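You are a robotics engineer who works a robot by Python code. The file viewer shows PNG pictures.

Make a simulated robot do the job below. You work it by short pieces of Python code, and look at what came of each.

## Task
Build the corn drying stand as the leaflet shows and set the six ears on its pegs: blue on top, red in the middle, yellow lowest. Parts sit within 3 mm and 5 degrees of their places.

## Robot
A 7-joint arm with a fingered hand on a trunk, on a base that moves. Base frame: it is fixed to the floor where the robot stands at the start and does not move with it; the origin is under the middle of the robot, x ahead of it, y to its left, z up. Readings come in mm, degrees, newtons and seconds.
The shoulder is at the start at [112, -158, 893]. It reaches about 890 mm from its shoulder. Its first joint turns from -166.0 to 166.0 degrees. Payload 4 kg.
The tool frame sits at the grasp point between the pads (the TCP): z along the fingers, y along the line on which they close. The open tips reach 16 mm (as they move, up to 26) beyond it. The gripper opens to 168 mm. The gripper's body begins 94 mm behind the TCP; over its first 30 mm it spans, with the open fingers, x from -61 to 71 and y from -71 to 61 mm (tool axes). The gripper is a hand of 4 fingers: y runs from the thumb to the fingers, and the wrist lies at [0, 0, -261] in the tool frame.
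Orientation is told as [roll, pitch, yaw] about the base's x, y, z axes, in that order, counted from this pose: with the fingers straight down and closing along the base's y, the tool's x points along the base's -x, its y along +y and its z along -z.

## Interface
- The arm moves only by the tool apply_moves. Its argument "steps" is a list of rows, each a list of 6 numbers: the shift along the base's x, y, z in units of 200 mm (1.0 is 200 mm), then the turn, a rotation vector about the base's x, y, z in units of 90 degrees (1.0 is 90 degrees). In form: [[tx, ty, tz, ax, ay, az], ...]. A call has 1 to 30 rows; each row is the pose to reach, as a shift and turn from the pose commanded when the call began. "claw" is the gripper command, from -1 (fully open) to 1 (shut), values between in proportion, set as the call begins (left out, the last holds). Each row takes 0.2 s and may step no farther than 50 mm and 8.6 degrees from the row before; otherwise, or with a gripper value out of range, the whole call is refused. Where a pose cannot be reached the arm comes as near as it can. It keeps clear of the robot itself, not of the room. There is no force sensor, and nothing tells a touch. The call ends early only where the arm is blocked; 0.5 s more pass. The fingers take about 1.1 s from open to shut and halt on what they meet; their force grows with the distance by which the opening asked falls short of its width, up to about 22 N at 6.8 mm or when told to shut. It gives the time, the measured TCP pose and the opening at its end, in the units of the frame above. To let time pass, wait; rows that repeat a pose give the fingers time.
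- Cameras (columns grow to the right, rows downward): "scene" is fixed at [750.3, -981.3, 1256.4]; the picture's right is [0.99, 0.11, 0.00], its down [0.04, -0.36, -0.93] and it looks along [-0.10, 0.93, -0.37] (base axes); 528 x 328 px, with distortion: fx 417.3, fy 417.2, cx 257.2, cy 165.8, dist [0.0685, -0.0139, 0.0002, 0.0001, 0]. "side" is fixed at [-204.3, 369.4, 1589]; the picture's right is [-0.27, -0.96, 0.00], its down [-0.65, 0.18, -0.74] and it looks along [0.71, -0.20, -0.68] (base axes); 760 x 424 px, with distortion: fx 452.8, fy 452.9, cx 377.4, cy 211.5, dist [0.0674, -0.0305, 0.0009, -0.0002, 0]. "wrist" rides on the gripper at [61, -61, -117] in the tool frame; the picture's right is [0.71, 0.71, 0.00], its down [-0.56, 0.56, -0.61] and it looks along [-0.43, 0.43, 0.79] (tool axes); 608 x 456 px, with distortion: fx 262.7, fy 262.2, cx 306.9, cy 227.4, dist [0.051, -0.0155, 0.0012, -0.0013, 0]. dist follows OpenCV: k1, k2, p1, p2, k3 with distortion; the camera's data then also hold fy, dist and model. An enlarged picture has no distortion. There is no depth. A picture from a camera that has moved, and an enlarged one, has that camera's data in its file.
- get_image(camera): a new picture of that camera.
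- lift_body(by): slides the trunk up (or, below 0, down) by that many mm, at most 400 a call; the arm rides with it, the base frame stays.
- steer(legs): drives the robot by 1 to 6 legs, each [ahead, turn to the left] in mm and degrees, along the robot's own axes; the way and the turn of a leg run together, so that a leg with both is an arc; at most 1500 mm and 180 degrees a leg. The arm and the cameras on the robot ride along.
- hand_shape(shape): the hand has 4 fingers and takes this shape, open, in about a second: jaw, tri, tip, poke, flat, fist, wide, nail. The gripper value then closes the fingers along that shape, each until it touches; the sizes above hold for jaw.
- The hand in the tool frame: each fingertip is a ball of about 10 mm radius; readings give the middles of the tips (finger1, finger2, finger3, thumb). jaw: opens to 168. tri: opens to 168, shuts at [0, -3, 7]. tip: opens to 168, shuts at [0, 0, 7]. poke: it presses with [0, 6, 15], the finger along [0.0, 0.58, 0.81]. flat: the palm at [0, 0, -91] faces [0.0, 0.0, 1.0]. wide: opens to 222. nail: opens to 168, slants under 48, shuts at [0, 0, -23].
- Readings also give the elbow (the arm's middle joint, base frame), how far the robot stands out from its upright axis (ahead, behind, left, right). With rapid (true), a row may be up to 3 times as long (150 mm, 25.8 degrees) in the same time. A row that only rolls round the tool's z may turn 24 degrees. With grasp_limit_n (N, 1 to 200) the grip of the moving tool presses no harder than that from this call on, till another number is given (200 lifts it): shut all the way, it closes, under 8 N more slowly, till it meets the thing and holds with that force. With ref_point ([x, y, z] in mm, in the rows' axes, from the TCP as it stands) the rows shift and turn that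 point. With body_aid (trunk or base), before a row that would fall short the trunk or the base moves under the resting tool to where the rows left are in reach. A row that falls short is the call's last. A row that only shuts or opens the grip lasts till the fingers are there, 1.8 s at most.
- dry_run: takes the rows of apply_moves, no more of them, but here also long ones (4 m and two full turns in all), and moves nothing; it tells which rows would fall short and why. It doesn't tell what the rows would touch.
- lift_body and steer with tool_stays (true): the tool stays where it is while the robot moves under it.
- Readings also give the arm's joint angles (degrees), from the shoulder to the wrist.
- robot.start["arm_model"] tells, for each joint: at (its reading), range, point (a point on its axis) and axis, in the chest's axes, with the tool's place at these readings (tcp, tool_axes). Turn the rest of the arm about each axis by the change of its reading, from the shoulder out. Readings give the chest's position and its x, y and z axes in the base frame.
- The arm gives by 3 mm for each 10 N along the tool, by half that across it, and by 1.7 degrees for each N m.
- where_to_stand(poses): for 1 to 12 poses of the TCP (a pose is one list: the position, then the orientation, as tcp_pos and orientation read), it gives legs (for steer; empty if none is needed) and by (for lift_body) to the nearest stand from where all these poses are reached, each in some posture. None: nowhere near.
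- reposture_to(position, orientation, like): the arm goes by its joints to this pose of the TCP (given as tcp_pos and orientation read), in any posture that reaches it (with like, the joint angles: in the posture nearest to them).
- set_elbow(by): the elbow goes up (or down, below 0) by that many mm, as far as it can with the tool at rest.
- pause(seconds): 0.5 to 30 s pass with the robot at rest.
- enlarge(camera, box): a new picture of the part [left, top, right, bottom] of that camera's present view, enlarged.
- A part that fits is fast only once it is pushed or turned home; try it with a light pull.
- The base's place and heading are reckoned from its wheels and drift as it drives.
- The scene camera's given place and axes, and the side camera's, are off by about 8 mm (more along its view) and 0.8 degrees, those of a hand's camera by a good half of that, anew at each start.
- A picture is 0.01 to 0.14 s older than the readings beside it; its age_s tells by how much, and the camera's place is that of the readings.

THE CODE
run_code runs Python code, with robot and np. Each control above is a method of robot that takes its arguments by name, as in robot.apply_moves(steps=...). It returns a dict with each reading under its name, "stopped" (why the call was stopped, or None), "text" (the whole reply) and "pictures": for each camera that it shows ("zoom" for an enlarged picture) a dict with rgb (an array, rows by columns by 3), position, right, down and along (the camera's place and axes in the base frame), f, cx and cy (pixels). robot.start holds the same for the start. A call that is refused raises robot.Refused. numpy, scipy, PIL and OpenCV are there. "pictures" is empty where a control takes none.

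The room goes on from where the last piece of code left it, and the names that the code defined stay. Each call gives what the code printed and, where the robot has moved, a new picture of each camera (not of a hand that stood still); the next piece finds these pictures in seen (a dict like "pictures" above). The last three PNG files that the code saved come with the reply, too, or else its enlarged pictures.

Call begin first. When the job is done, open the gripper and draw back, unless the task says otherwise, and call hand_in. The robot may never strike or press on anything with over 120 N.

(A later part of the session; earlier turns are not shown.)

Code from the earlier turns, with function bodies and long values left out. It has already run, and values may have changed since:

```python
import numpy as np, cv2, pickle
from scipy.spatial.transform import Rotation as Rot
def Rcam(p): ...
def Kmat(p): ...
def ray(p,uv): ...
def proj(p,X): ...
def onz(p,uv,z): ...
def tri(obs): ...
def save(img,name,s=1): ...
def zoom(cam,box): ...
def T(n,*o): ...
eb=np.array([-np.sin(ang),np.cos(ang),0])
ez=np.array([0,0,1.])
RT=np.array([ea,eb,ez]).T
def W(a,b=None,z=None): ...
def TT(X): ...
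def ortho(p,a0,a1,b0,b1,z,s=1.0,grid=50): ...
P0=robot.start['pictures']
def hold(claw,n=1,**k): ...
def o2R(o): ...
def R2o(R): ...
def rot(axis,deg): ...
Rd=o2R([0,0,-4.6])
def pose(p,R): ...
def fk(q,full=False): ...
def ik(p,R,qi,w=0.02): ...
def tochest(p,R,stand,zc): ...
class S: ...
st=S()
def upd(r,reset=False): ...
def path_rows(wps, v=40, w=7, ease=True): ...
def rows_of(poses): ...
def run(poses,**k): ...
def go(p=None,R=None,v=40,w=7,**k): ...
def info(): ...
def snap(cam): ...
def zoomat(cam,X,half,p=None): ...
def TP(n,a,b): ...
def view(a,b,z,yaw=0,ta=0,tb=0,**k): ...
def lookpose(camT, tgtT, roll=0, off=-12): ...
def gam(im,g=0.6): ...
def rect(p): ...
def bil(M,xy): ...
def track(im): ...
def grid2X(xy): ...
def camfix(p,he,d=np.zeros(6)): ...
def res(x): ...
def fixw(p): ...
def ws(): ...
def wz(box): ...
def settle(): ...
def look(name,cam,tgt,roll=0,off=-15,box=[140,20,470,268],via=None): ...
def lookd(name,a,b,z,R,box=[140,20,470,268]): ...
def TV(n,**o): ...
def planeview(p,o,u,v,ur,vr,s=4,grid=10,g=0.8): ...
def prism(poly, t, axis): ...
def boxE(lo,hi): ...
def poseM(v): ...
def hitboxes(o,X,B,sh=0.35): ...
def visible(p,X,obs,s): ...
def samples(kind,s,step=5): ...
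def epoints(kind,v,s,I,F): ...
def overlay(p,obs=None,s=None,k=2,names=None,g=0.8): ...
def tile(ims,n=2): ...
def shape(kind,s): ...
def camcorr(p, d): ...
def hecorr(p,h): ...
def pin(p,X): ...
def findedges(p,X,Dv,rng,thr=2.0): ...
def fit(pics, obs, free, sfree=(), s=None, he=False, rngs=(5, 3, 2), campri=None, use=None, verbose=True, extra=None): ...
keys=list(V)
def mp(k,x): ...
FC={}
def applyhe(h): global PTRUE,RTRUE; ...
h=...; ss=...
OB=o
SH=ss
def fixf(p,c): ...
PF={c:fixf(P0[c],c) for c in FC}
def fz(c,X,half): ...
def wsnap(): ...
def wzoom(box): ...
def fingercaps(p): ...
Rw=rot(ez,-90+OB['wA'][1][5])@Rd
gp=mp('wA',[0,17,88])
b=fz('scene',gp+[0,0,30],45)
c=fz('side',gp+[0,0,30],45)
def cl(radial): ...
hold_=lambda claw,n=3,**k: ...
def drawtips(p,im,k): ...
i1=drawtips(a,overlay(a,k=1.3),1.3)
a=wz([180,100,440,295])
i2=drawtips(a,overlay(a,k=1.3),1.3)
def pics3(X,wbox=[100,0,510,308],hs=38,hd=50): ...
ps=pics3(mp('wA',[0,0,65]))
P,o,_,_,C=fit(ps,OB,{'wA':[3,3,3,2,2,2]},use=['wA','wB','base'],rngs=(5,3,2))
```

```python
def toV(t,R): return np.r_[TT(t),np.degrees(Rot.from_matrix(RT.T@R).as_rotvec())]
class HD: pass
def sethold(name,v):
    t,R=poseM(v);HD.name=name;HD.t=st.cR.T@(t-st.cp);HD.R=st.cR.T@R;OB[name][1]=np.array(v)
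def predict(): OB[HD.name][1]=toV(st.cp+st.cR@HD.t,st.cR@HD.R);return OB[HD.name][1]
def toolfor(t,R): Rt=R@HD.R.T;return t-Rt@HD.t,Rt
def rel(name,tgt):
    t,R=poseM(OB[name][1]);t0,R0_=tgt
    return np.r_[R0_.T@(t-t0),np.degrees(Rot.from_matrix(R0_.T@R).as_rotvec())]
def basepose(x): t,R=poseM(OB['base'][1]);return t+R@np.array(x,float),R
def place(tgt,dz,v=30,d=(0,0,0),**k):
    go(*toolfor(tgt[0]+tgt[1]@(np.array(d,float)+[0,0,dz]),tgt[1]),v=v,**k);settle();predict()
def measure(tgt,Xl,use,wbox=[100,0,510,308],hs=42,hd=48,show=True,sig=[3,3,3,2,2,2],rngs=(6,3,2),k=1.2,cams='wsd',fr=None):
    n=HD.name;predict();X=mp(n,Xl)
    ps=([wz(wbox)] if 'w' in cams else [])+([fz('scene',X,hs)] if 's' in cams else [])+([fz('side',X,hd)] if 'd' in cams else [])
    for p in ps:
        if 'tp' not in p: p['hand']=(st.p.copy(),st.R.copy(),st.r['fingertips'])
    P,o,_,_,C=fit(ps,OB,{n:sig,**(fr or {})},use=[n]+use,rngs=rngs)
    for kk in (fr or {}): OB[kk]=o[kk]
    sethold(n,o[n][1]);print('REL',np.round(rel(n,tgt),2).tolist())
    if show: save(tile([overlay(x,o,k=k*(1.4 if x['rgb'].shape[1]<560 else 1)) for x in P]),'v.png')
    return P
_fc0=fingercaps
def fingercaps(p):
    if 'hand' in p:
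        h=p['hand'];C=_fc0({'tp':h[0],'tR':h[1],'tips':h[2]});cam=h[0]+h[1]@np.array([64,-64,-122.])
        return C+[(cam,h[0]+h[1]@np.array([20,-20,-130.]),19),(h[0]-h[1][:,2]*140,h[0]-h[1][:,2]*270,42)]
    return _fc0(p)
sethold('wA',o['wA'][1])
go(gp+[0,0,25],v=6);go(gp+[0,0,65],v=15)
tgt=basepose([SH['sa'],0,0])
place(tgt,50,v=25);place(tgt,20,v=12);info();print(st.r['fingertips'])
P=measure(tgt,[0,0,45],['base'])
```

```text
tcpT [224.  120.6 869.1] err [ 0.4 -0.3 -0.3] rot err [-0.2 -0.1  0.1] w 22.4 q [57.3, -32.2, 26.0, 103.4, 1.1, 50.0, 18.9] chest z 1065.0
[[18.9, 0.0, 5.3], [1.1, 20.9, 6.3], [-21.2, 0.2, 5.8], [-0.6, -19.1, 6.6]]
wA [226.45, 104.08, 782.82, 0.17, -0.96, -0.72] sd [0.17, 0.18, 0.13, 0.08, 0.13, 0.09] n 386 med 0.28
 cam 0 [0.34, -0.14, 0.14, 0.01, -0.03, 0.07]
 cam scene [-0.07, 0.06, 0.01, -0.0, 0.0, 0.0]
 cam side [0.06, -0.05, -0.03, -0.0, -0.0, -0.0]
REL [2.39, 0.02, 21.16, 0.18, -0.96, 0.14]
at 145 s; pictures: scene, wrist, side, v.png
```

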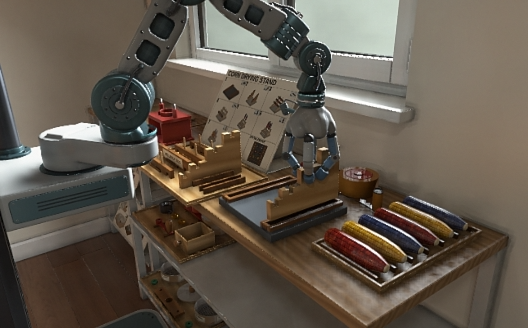

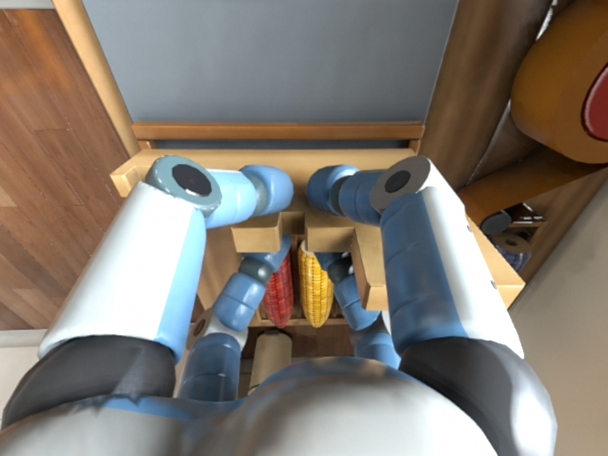

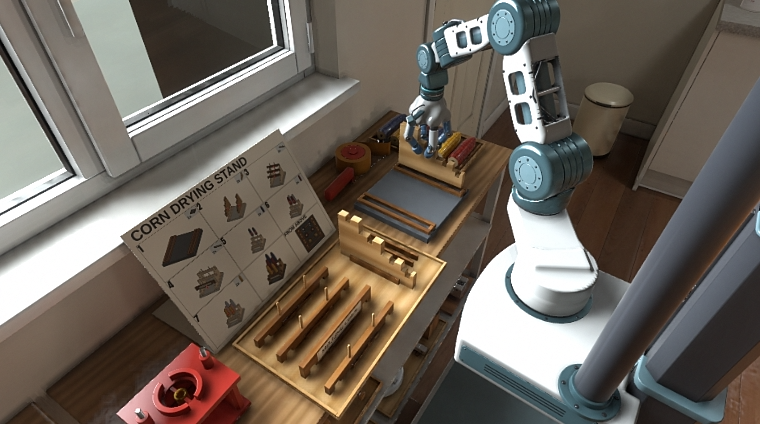

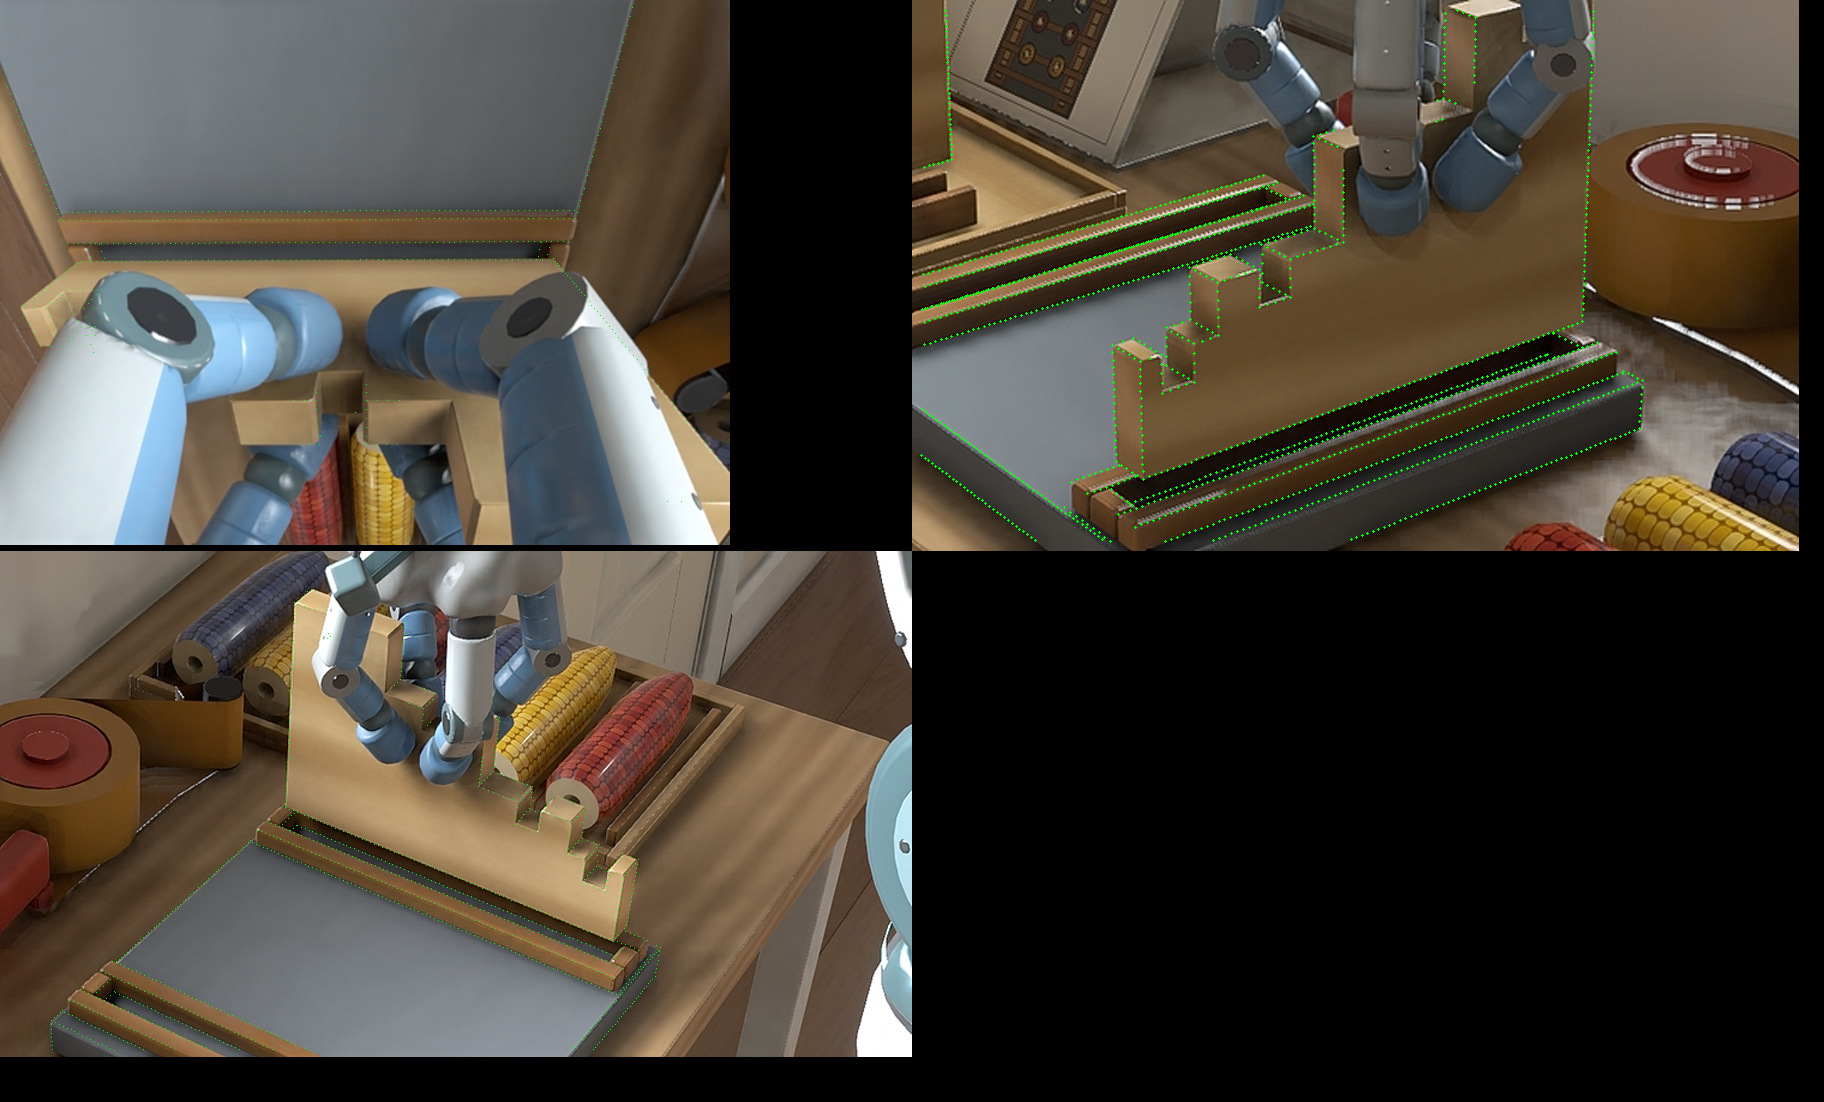

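```python
place(tgt,18,v=5);place(tgt,13,v=3);info()
P=measure(tgt,[0,0,45],['base'],rngs=(4,2.5,2),show=False)
```

```text
tcpT [223.5 121.7 860.4] err [ 0.8  0.5 -0.8] rot err [ 0.  -0.1  0.2] w 22.5 q [57.4, -31.5, 27.5, 103.0, -0.2, 49.4, 19.4] chest z 1065.0
wA [224.81, 104.81, 774.42, 0.18, -0.02, -0.96] sd [0.17, 0.18, 0.13, 0.08, 0.13, 0.09] n 388 med 0.3
 cam 0 [0.47, 0.01, 0.26, 0.03, -0.01, 0.04]
 cam scene [-0.06, 0.04, 0.01, -0.0, 0.0, 0.0]
 cam side [0.05, -0.06, -0.03, -0.0, -0.0, -0.0]
REL [0.74, 0.73, 12.76, 0.18, -0.02, -0.11]
at 148 s; pictures: scene, wrist, side, 205_zoom.png, 206_zoom.png, 207_zoom.png
```

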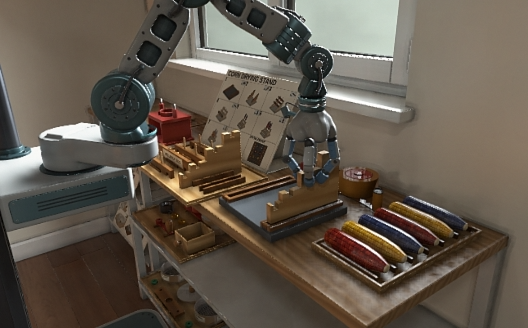

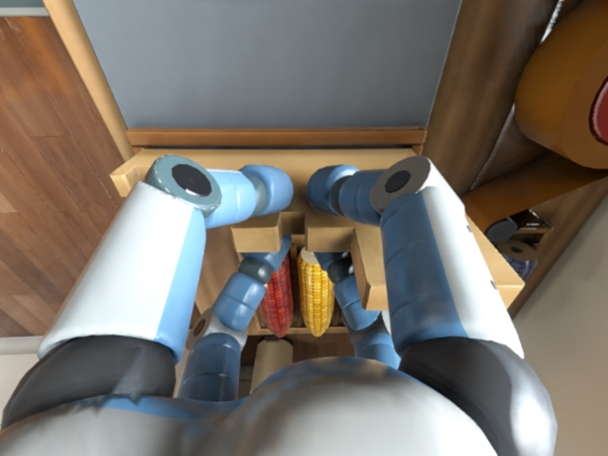

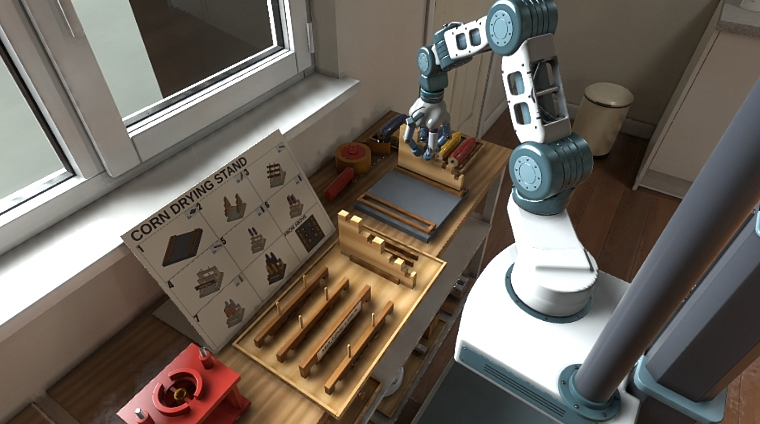

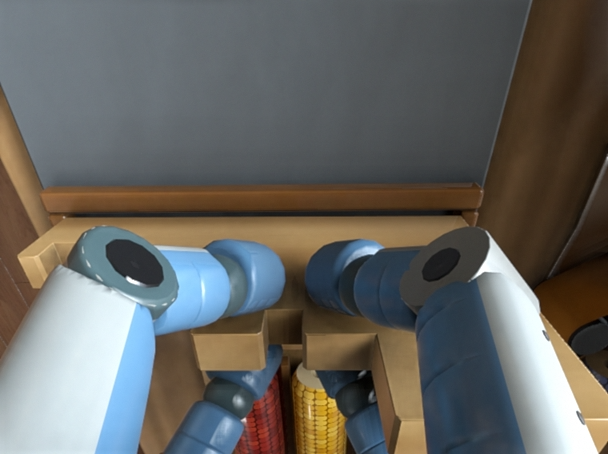

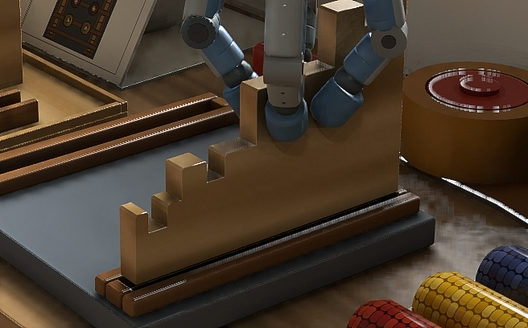

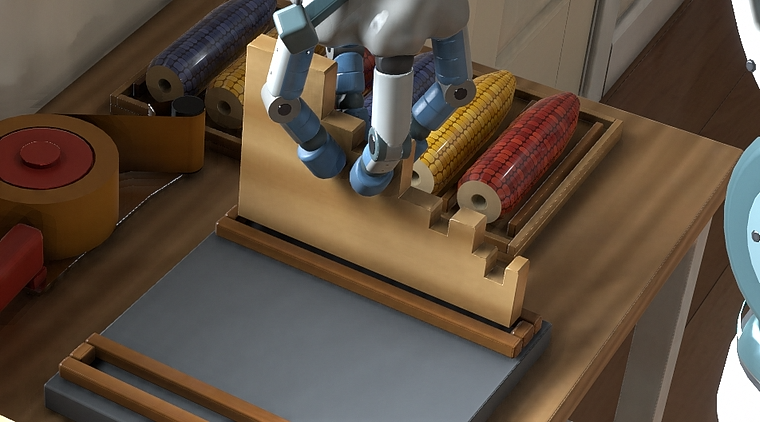

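```python
place(tgt,12,v=1);place(tgt,6,v=1.5);info()
P=measure(tgt,[0,0,45],['base'],rngs=(4,2.5,2))
```

```text
tcpT [222.9 121.3 855.3] err [0.9 0.5 0.9] rot err [ 0.2 -0.1  0.1] w 22.8 q [57.3, -31.5, 28.1, 103.4, -0.3, 48.3, 19.5] chest z 1065.0
wA [224.05, 104.16, 768.25, -0.03, -0.14, -0.92] sd [0.25, 0.18, 0.16, 0.09, 0.17, 0.1] n 339 med 0.32
 cam 0 [0.17, -0.21, -0.2, 0.0, -0.02, 0.05]
 cam scene [-0.1, 0.05, 0.0, -0.0, 0.0, 0.0]
 cam side [0.03, -0.03, 0.01, -0.0, -0.0, -0.0]
REL [-0.01, 0.07, 6.59, -0.03, -0.14, -0.06]
at 152 s; pictures: scene, wrist, side, v.png
```

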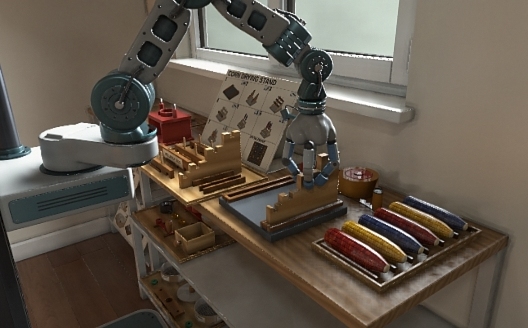

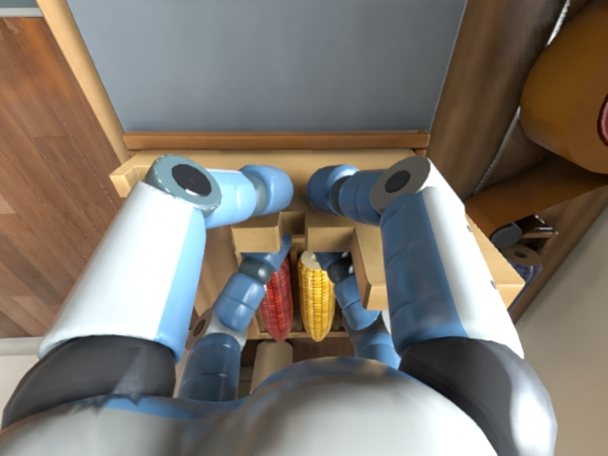

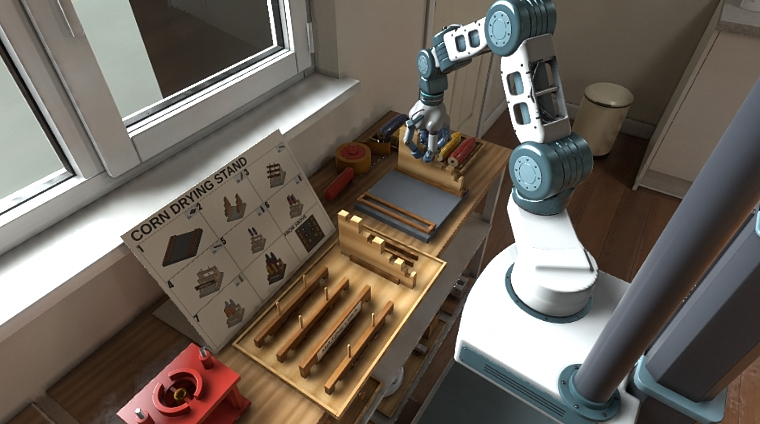

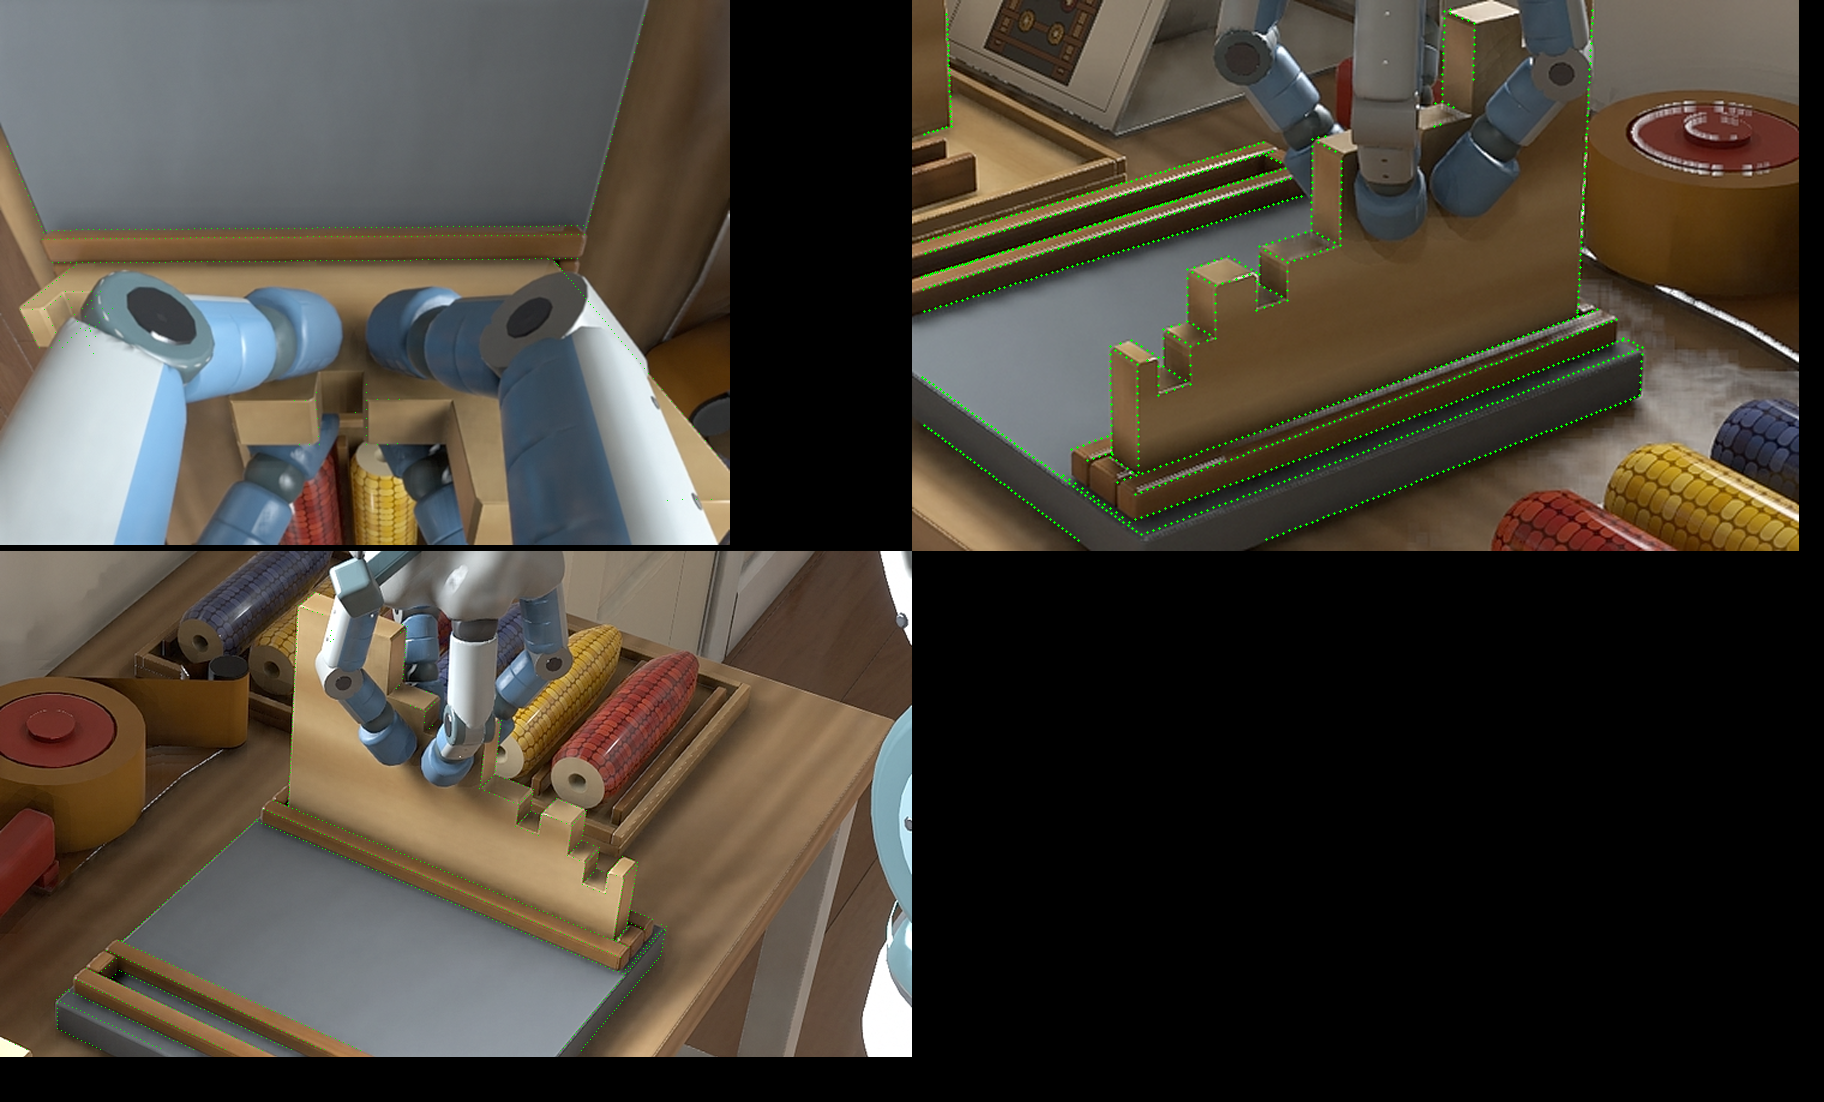

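```python
place(tgt,-1.5,v=1.5);info()
P=measure(tgt,[0,0,45],['base'],rngs=(4,2.5,2),show=False)
save(P[1]['rgb'],'v.png')
```

```text
tcpT [223.6 122.1 847.4] err [1.5 1.4 1.1] rot err [-0.  -0.1  0. ] w 22.8 q [57.2, -31.2, 29.4, 103.2, -0.4, 47.6, 19.4] chest z 1065.0
wA [224.27, 104.26, 760.47, 0.03, -0.18, -0.96] sd [0.32, 0.19, 0.16, 0.1, 0.22, 0.12] n 329 med 0.39
 cam 0 [0.09, -0.04, -0.23, -0.0, 0.0, 0.02]
 cam scene [-0.07, 0.06, 0.01, -0.0, 0.0, 0.0]
 cam side [0.04, -0.03, -0.0, -0.0, -0.0, -0.0]
REL [0.21, 0.17, -1.19, 0.03, -0.18, -0.1]
at 155 s; pictures: scene, wrist, side, v.png
```

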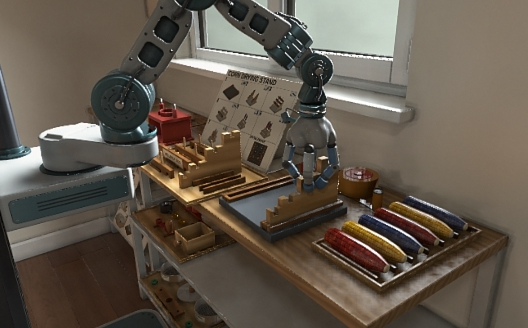

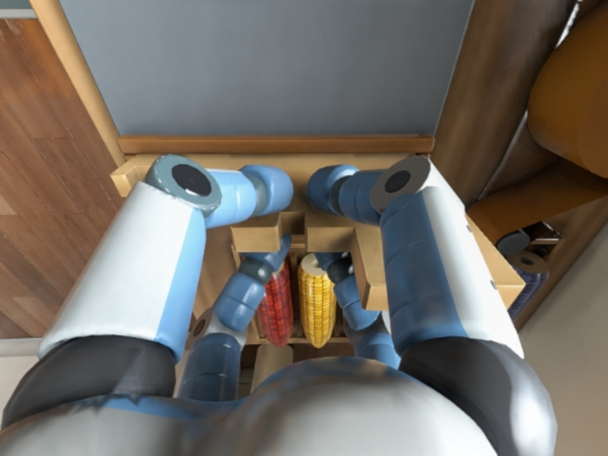

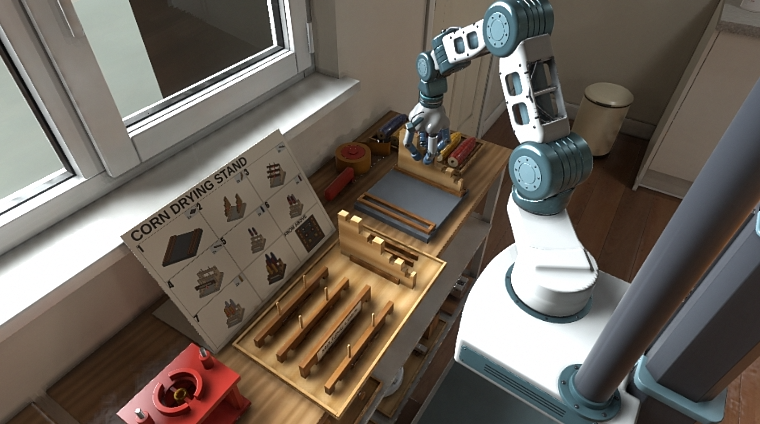

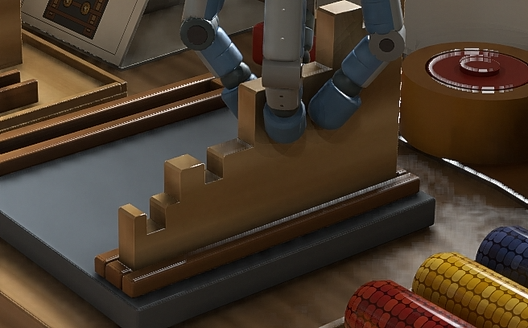

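```python
go(st.cp+[0,0,-1.5],v=1);settle();info()
P=measure(tgt,[0,0,45],['base'],rngs=(4,2.5,2),show=False)
hold_(cl(40),n=4);settle();print(st.r['fingertips'])
go(st.cp+[0,0,110],v=15);settle()
def check(n,tgt,Xl,use,hs=45,hd=50,cams='wsd',wbox=[100,0,510,308],sig=[2,2,2,1,1,1],show=True,fr=None):
    X=mp(n,Xl)
    ps=([wz(wbox)] if 'w' in cams else [])+([fz('scene',X,hs)] if 's' in cams else [])+([fz('side',X,hd)] if 'd' in cams else [])
    for p in ps:
        if 'tp' not in p: p['hand']=(st.p.copy(),st.R.copy(),st.r['fingertips'])
    P,o,_,_,C=fit(ps,OB,{n:sig,**(fr or {})},use=[n]+use,rngs=(4,2.5,2));OB[n]=o[n];print('REL',np.round(rel(n,tgt),2).tolist())
    for kk in (fr or {}): OB[kk]=o[kk]
    if show: save(tile([overlay(x,o,k=1.2*(1.4 if x['rgb'].shape[1]<560 else 1)) for x in P]),'v.png')
    return P
P=check('wA',tgt,[0,0,60],['base'])
```

```text
tcpT [223.6 122.1 847.3] err [1.4 1.5 2.5] rot err [-0.1 -0.1  0. ] w 23.0 q [57.1, -31.2, 29.5, 103.2, -0.3, 47.6, 19.4] chest z 1065.0
wA [224.29, 104.31, 760.52, 0.04, -0.21, -0.99] sd [0.32, 0.18, 0.16, 0.1, 0.23, 0.12] n 330 med 0.34
 cam 0 [0.11, -0.03, -0.33, 0.01, -0.01, 0.01]
 cam scene [-0.06, 0.06, 0.01, -0.0, 0.0, 0.0]
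 cam side [0.05, -0.02, -0.0, -0.0, -0.0, -0.0]
REL [0.23, 0.22, -1.14, 0.04, -0.21, -0.13]
[[39.5, 0.6, 6.6], [-0.3, 39.8, 7.2], [-39.7, -0.9, 7.2], [-0.3, -40.5, 6.4]]
wA [224.1, 104.09, 760.43, -0.06, 0.14, -0.95] sd [0.3, 0.19, 0.12, 0.08, 0.19, 0.11] n 499 med 0.35
 cam 0 [0.41, -0.32, 0.04, -0.02, -0.02, 0.01]
 cam scene [-0.08, 0.05, 0.05, -0.0, -0.0, 0.0]
 cam side [0.05, -0.08, -0.04, -0.0, 0.0, -0.0]
REL [0.05, -0.01, -1.23, -0.06, 0.14, -0.09]
at 161 s; pictures: scene, wrist, side, v.png
```

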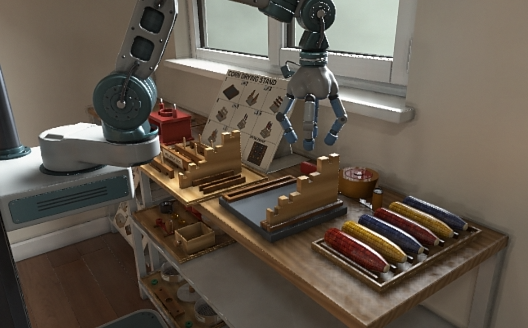

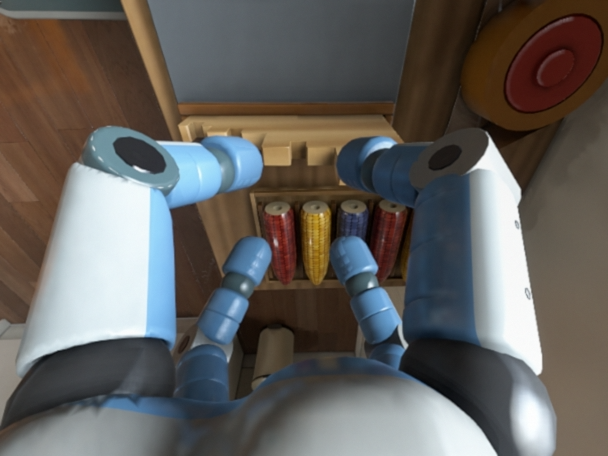

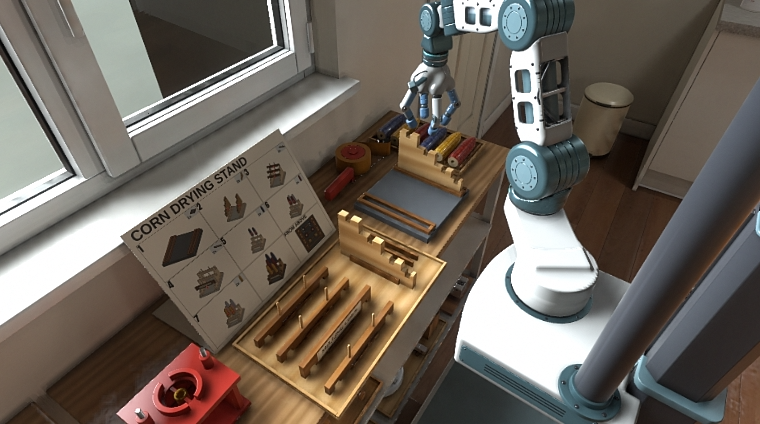

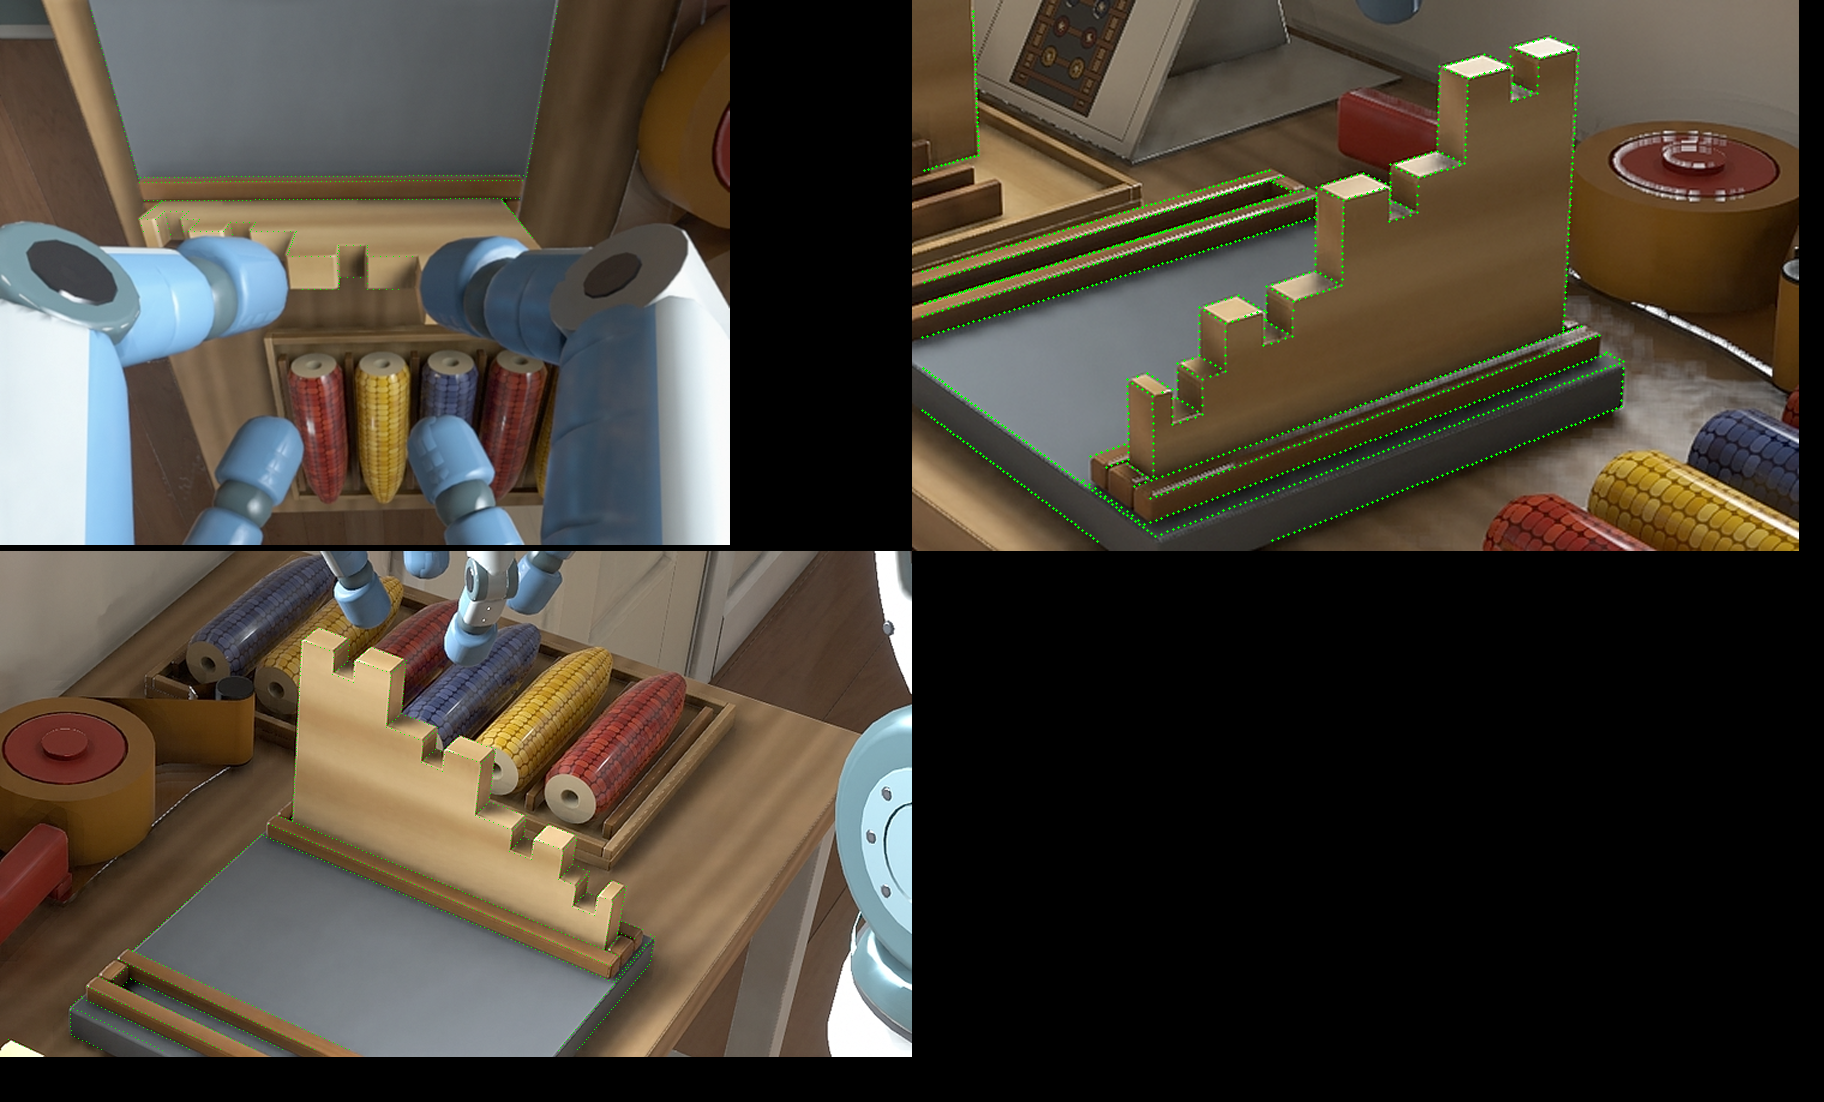

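```python
ZB=-1.2
Rw=rot(ez,-90+OB['wB'][1][5])@Rd
gp=mp('wB',[0,17,88])
go(gp+[0,0,125],Rw,claw=cl(37));settle()
go(gp+[0,0,30],v=20);settle();info();print(st.r['fingertips'])
go(gp,v=10);settle();info()
assert np.linalg.norm(st.p-gp)<3
hold_(1,n=6,grasp_limit_n=20);settle();info();print(st.r['fingertips'])
sethold('wB',OB['wB'][1])
go(gp+[0,0,25],v=5);go(gp+[0,0,65],v=15);settle();print(st.r['fingertips'],st.r['gripper_width'])
assert 18<st.r['gripper_width']<30
tgt=basepose([-SH['sa'],0,ZB])
place(tgt,55,v=25);place(tgt,22,v=12);info()
P=measure(tgt,[0,0,45],['base','wA'])
```

```text
tcpT [-132.5   66.2  864. ] err [ 1.4  0.1 -0.4] rot err [ 0.1 -0.1 -0.1] w 54.0 q [26.5, -53.4, 3.3, 137.2, 0.1, 39.4, 69.8] chest z 1064.4
[[36.1, -0.2, 7.2], [0.5, 35.3, 7.7], [-35.8, -0.4, 7.4], [-0.7, -36.3, 6.7]]
tcpT [-134.4   66.3  833.6] err [-0.5  0.2 -0.8] rot err [ 0.1 -0.1 -0.1] w 54.0 q [25.9, -52.8, 8.8, 138.7, 0.1, 32.4, 69.8] chest z 1064.4
tcpT [-134.4   66.4  833.1] err [-0.5  0.3 -1.3] rot err [ 0.1 -0.1 -0.1] w 26.0 q [25.9, -52.8, 8.9, 138.7, 0.1, 32.3, 69.8] chest z 1064.4
[[20.2, 0.1, 5.8], [-0.1, 21.6, 6.3], [-20.8, -0.1, 6.1], [0.2, -20.2, 6.0]]
[[20.2, 0.1, 5.8], [-0.1, 21.6, 6.3], [-20.8, -0.1, 6.1], [0.2, -20.2, 6.0]] 25.9
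tcpT [ 45.2 124.2 869.7] err [ 1.3  0.4 -0.8] rot err [ 0.1 -0.1  0.2] w 25.9 q [43.6, -40.5, 13.7, 121.9, 0.0, 44.2, 41.3] chest z 1064.6
wB [44.54, 107.29, 782.99, -0.15, 0.25, -0.5] sd [0.17, 0.14, 0.13, 0.08, 0.13, 0.09] n 383 med 0.28
 cam 0 [-0.09, 0.18, -0.4, -0.01, -0.02, 0.02]
 cam scene [-0.07, 0.04, 0.01, -0.0, -0.0, 0.0]
 cam side [0.07, -0.1, -0.07, -0.0, 0.0, -0.0]
REL [0.89, 0.51, 22.53, -0.15, 0.25, 0.36]
at 180 s; pictures: scene, wrist, side, v.png
```

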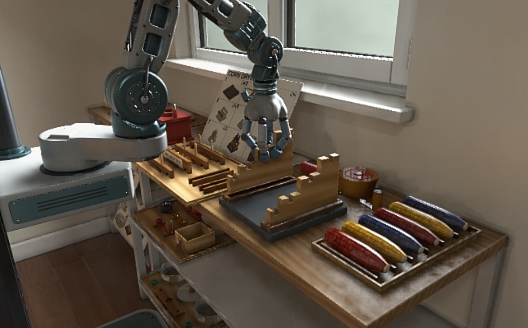

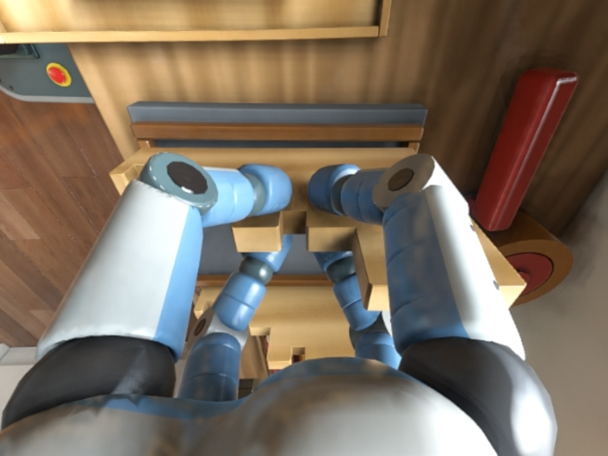

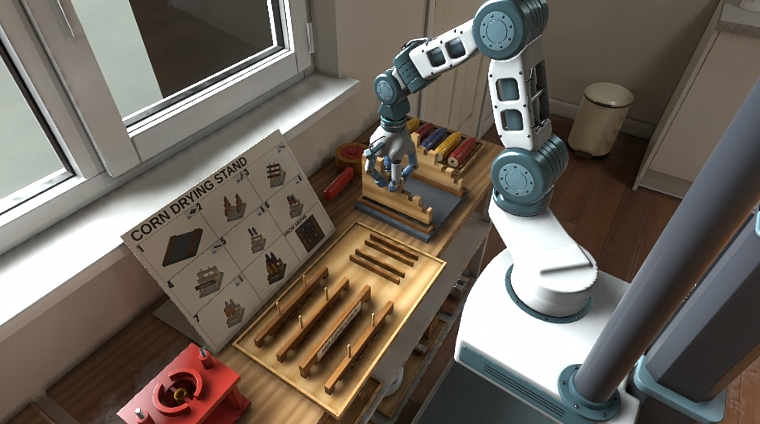

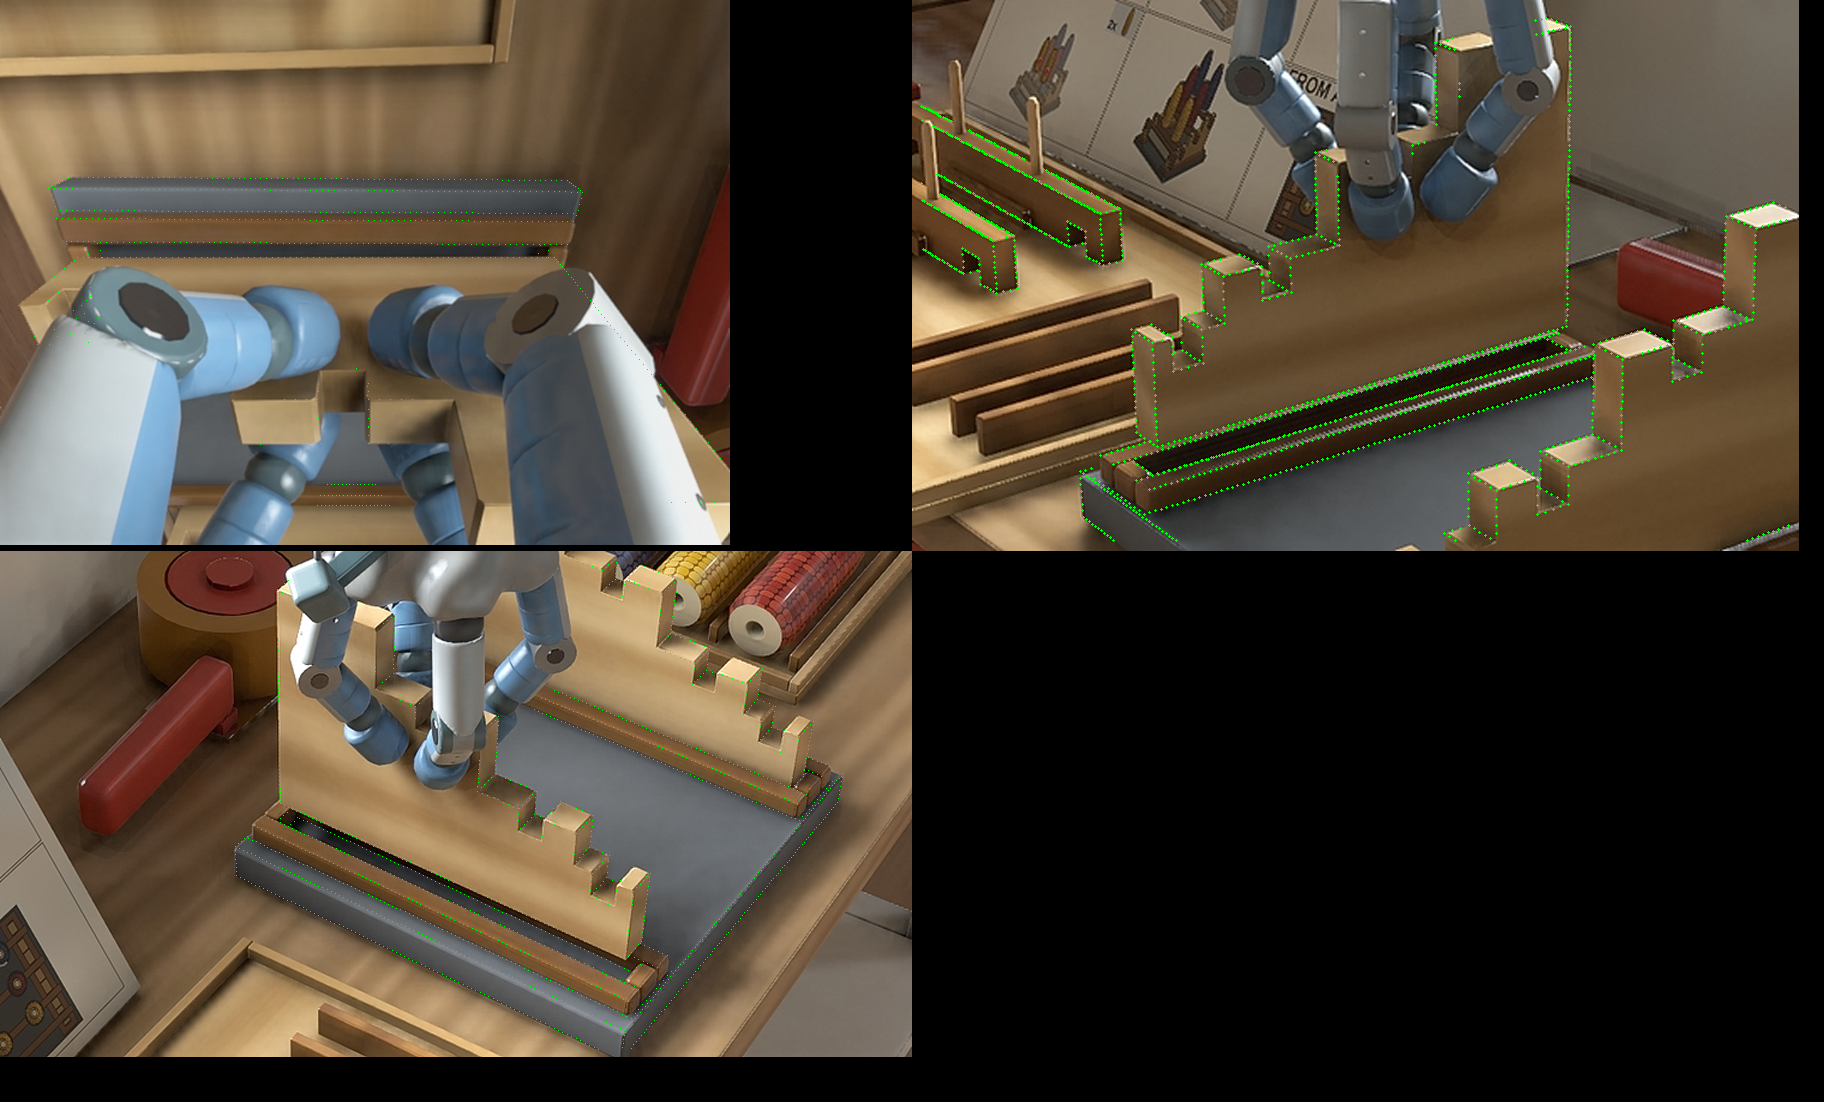

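```python
place(tgt,20,v=2);place(tgt,14.5,v=2)
P=measure(tgt,[0,0,45],['base','wA'],rngs=(4,2.5,2),show=False)
e=rel('wB',tgt);assert np.abs(e[[0,1]]).max()<1.3
place(tgt,13.5,v=1);place(tgt,7,v=1.5)
P=measure(tgt,[0,0,45],['base','wA'],rngs=(4,2.5,2),show=False)
e=rel('wB',tgt);assert e[2]<8.3 and np.abs(e[3:]).max()<0.6
place(tgt,-1.5,v=1.5);info()
P=measure(tgt,[0,0,45],['base','wA'],rngs=(4,2.5,2))
```

```text
wB [43.15, 105.93, 776.01, -0.09, 0.36, -0.96] sd [0.16, 0.15, 0.14, 0.08, 0.13, 0.08] n 385 med 0.28
 cam 0 [0.02, 0.36, -0.76, -0.0, -0.03, 0.02]
 cam scene [-0.07, 0.04, 0.02, -0.0, -0.0, 0.0]
 cam side [0.1, -0.12, -0.06, -0.0, 0.0, -0.0]
REL [-0.49, -0.87, 15.55, -0.1, 0.36, -0.1]
wB [43.67, 107.74, 768.53, 1.12, -0.25, -0.99] sd [0.25, 0.15, 0.16, 0.09, 0.18, 0.1] n 351 med 0.3
 cam 0 [0.32, -0.38, -0.18, -0.04, -0.03, 0.07]
 cam scene [-0.07, 0.03, 0.0, -0.0, 0.0, 0.0]
 cam side [0.14, -0.12, -0.06, -0.0, -0.0, -0.01]
REL [0.01, 0.95, 8.07, 1.12, -0.24, -0.14]
Traceback (most recent call last):
  File "code35", line 7, in <module>
    e=rel('wB',tgt);assert e[2]<8.3 and np.abs(e[3:]).max()<0.6
                           ^^^^^^^^^^^^^^^^^^^^^^^^^^^^^^^^^^^^
AssertionError
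at 187 s; pictures: scene, wrist, side, 266_zoom.png, 267_zoom.png, 268_zoom.png
```

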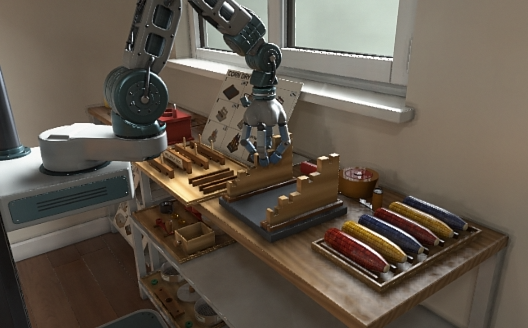

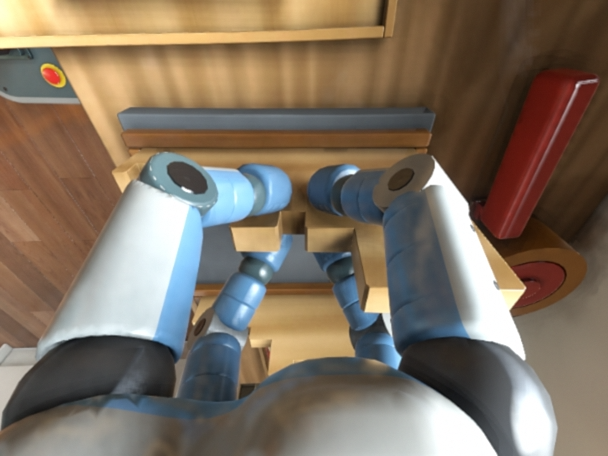

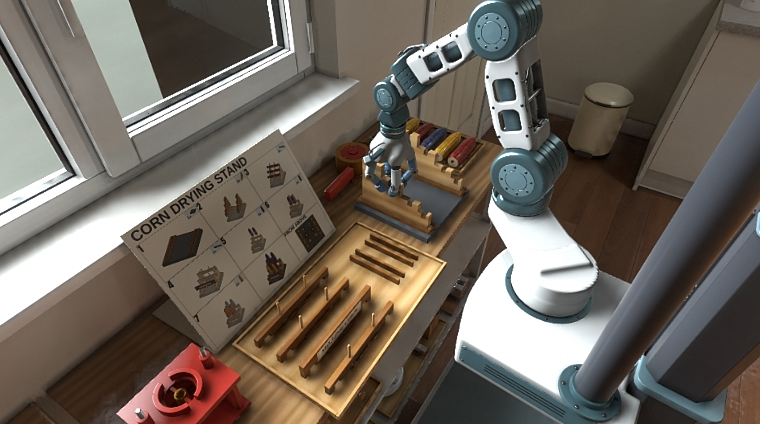

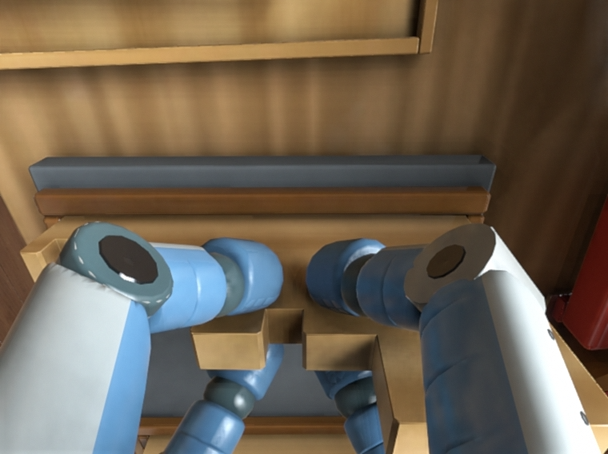

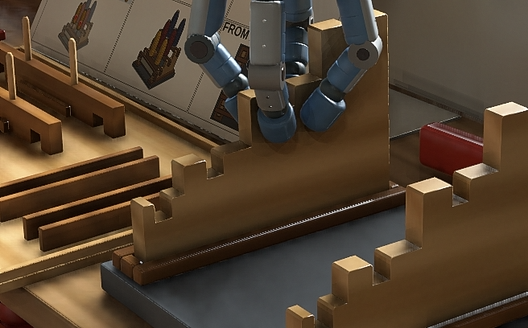

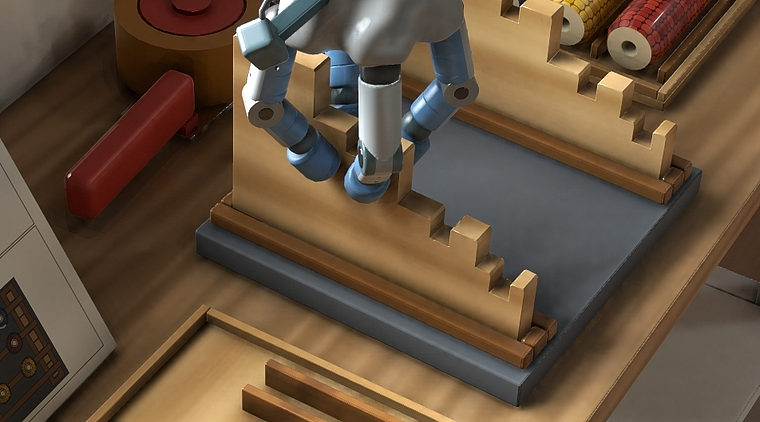

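```python
go(st.cp+[0,0,1.5]-eb*1.3,v=1);settle();info()
P=measure(tgt,[0,0,45],['base','wA'],rngs=(4,2.5,2))
```

```text
tcpT [ 43.5 123.7 854.6] err [ 0.8  1.2 -0.8] rot err [-0.1  0.  -0.2] w 25.5 q [43.0, -40.7, 15.5, 123.3, 0.9, 41.0, 41.9] chest z 1064.6
wB [43.56, 107.17, 768.2, 0.45, -0.44, -0.88] sd [0.28, 0.16, 0.16, 0.1, 0.2, 0.11] n 346 med 0.3
 cam 0 [0.82, -0.11, -0.35, -0.04, -0.04, 0.03]
 cam scene [-0.07, 0.02, 0.01, 0.0, 0.0, 0.0]
 cam side [0.11, -0.11, -0.03, -0.0, -0.0, -0.0]
REL [-0.09, 0.37, 7.74, 0.45, -0.44, -0.02]
at 189 s; pictures: scene, wrist, side, v.png
```

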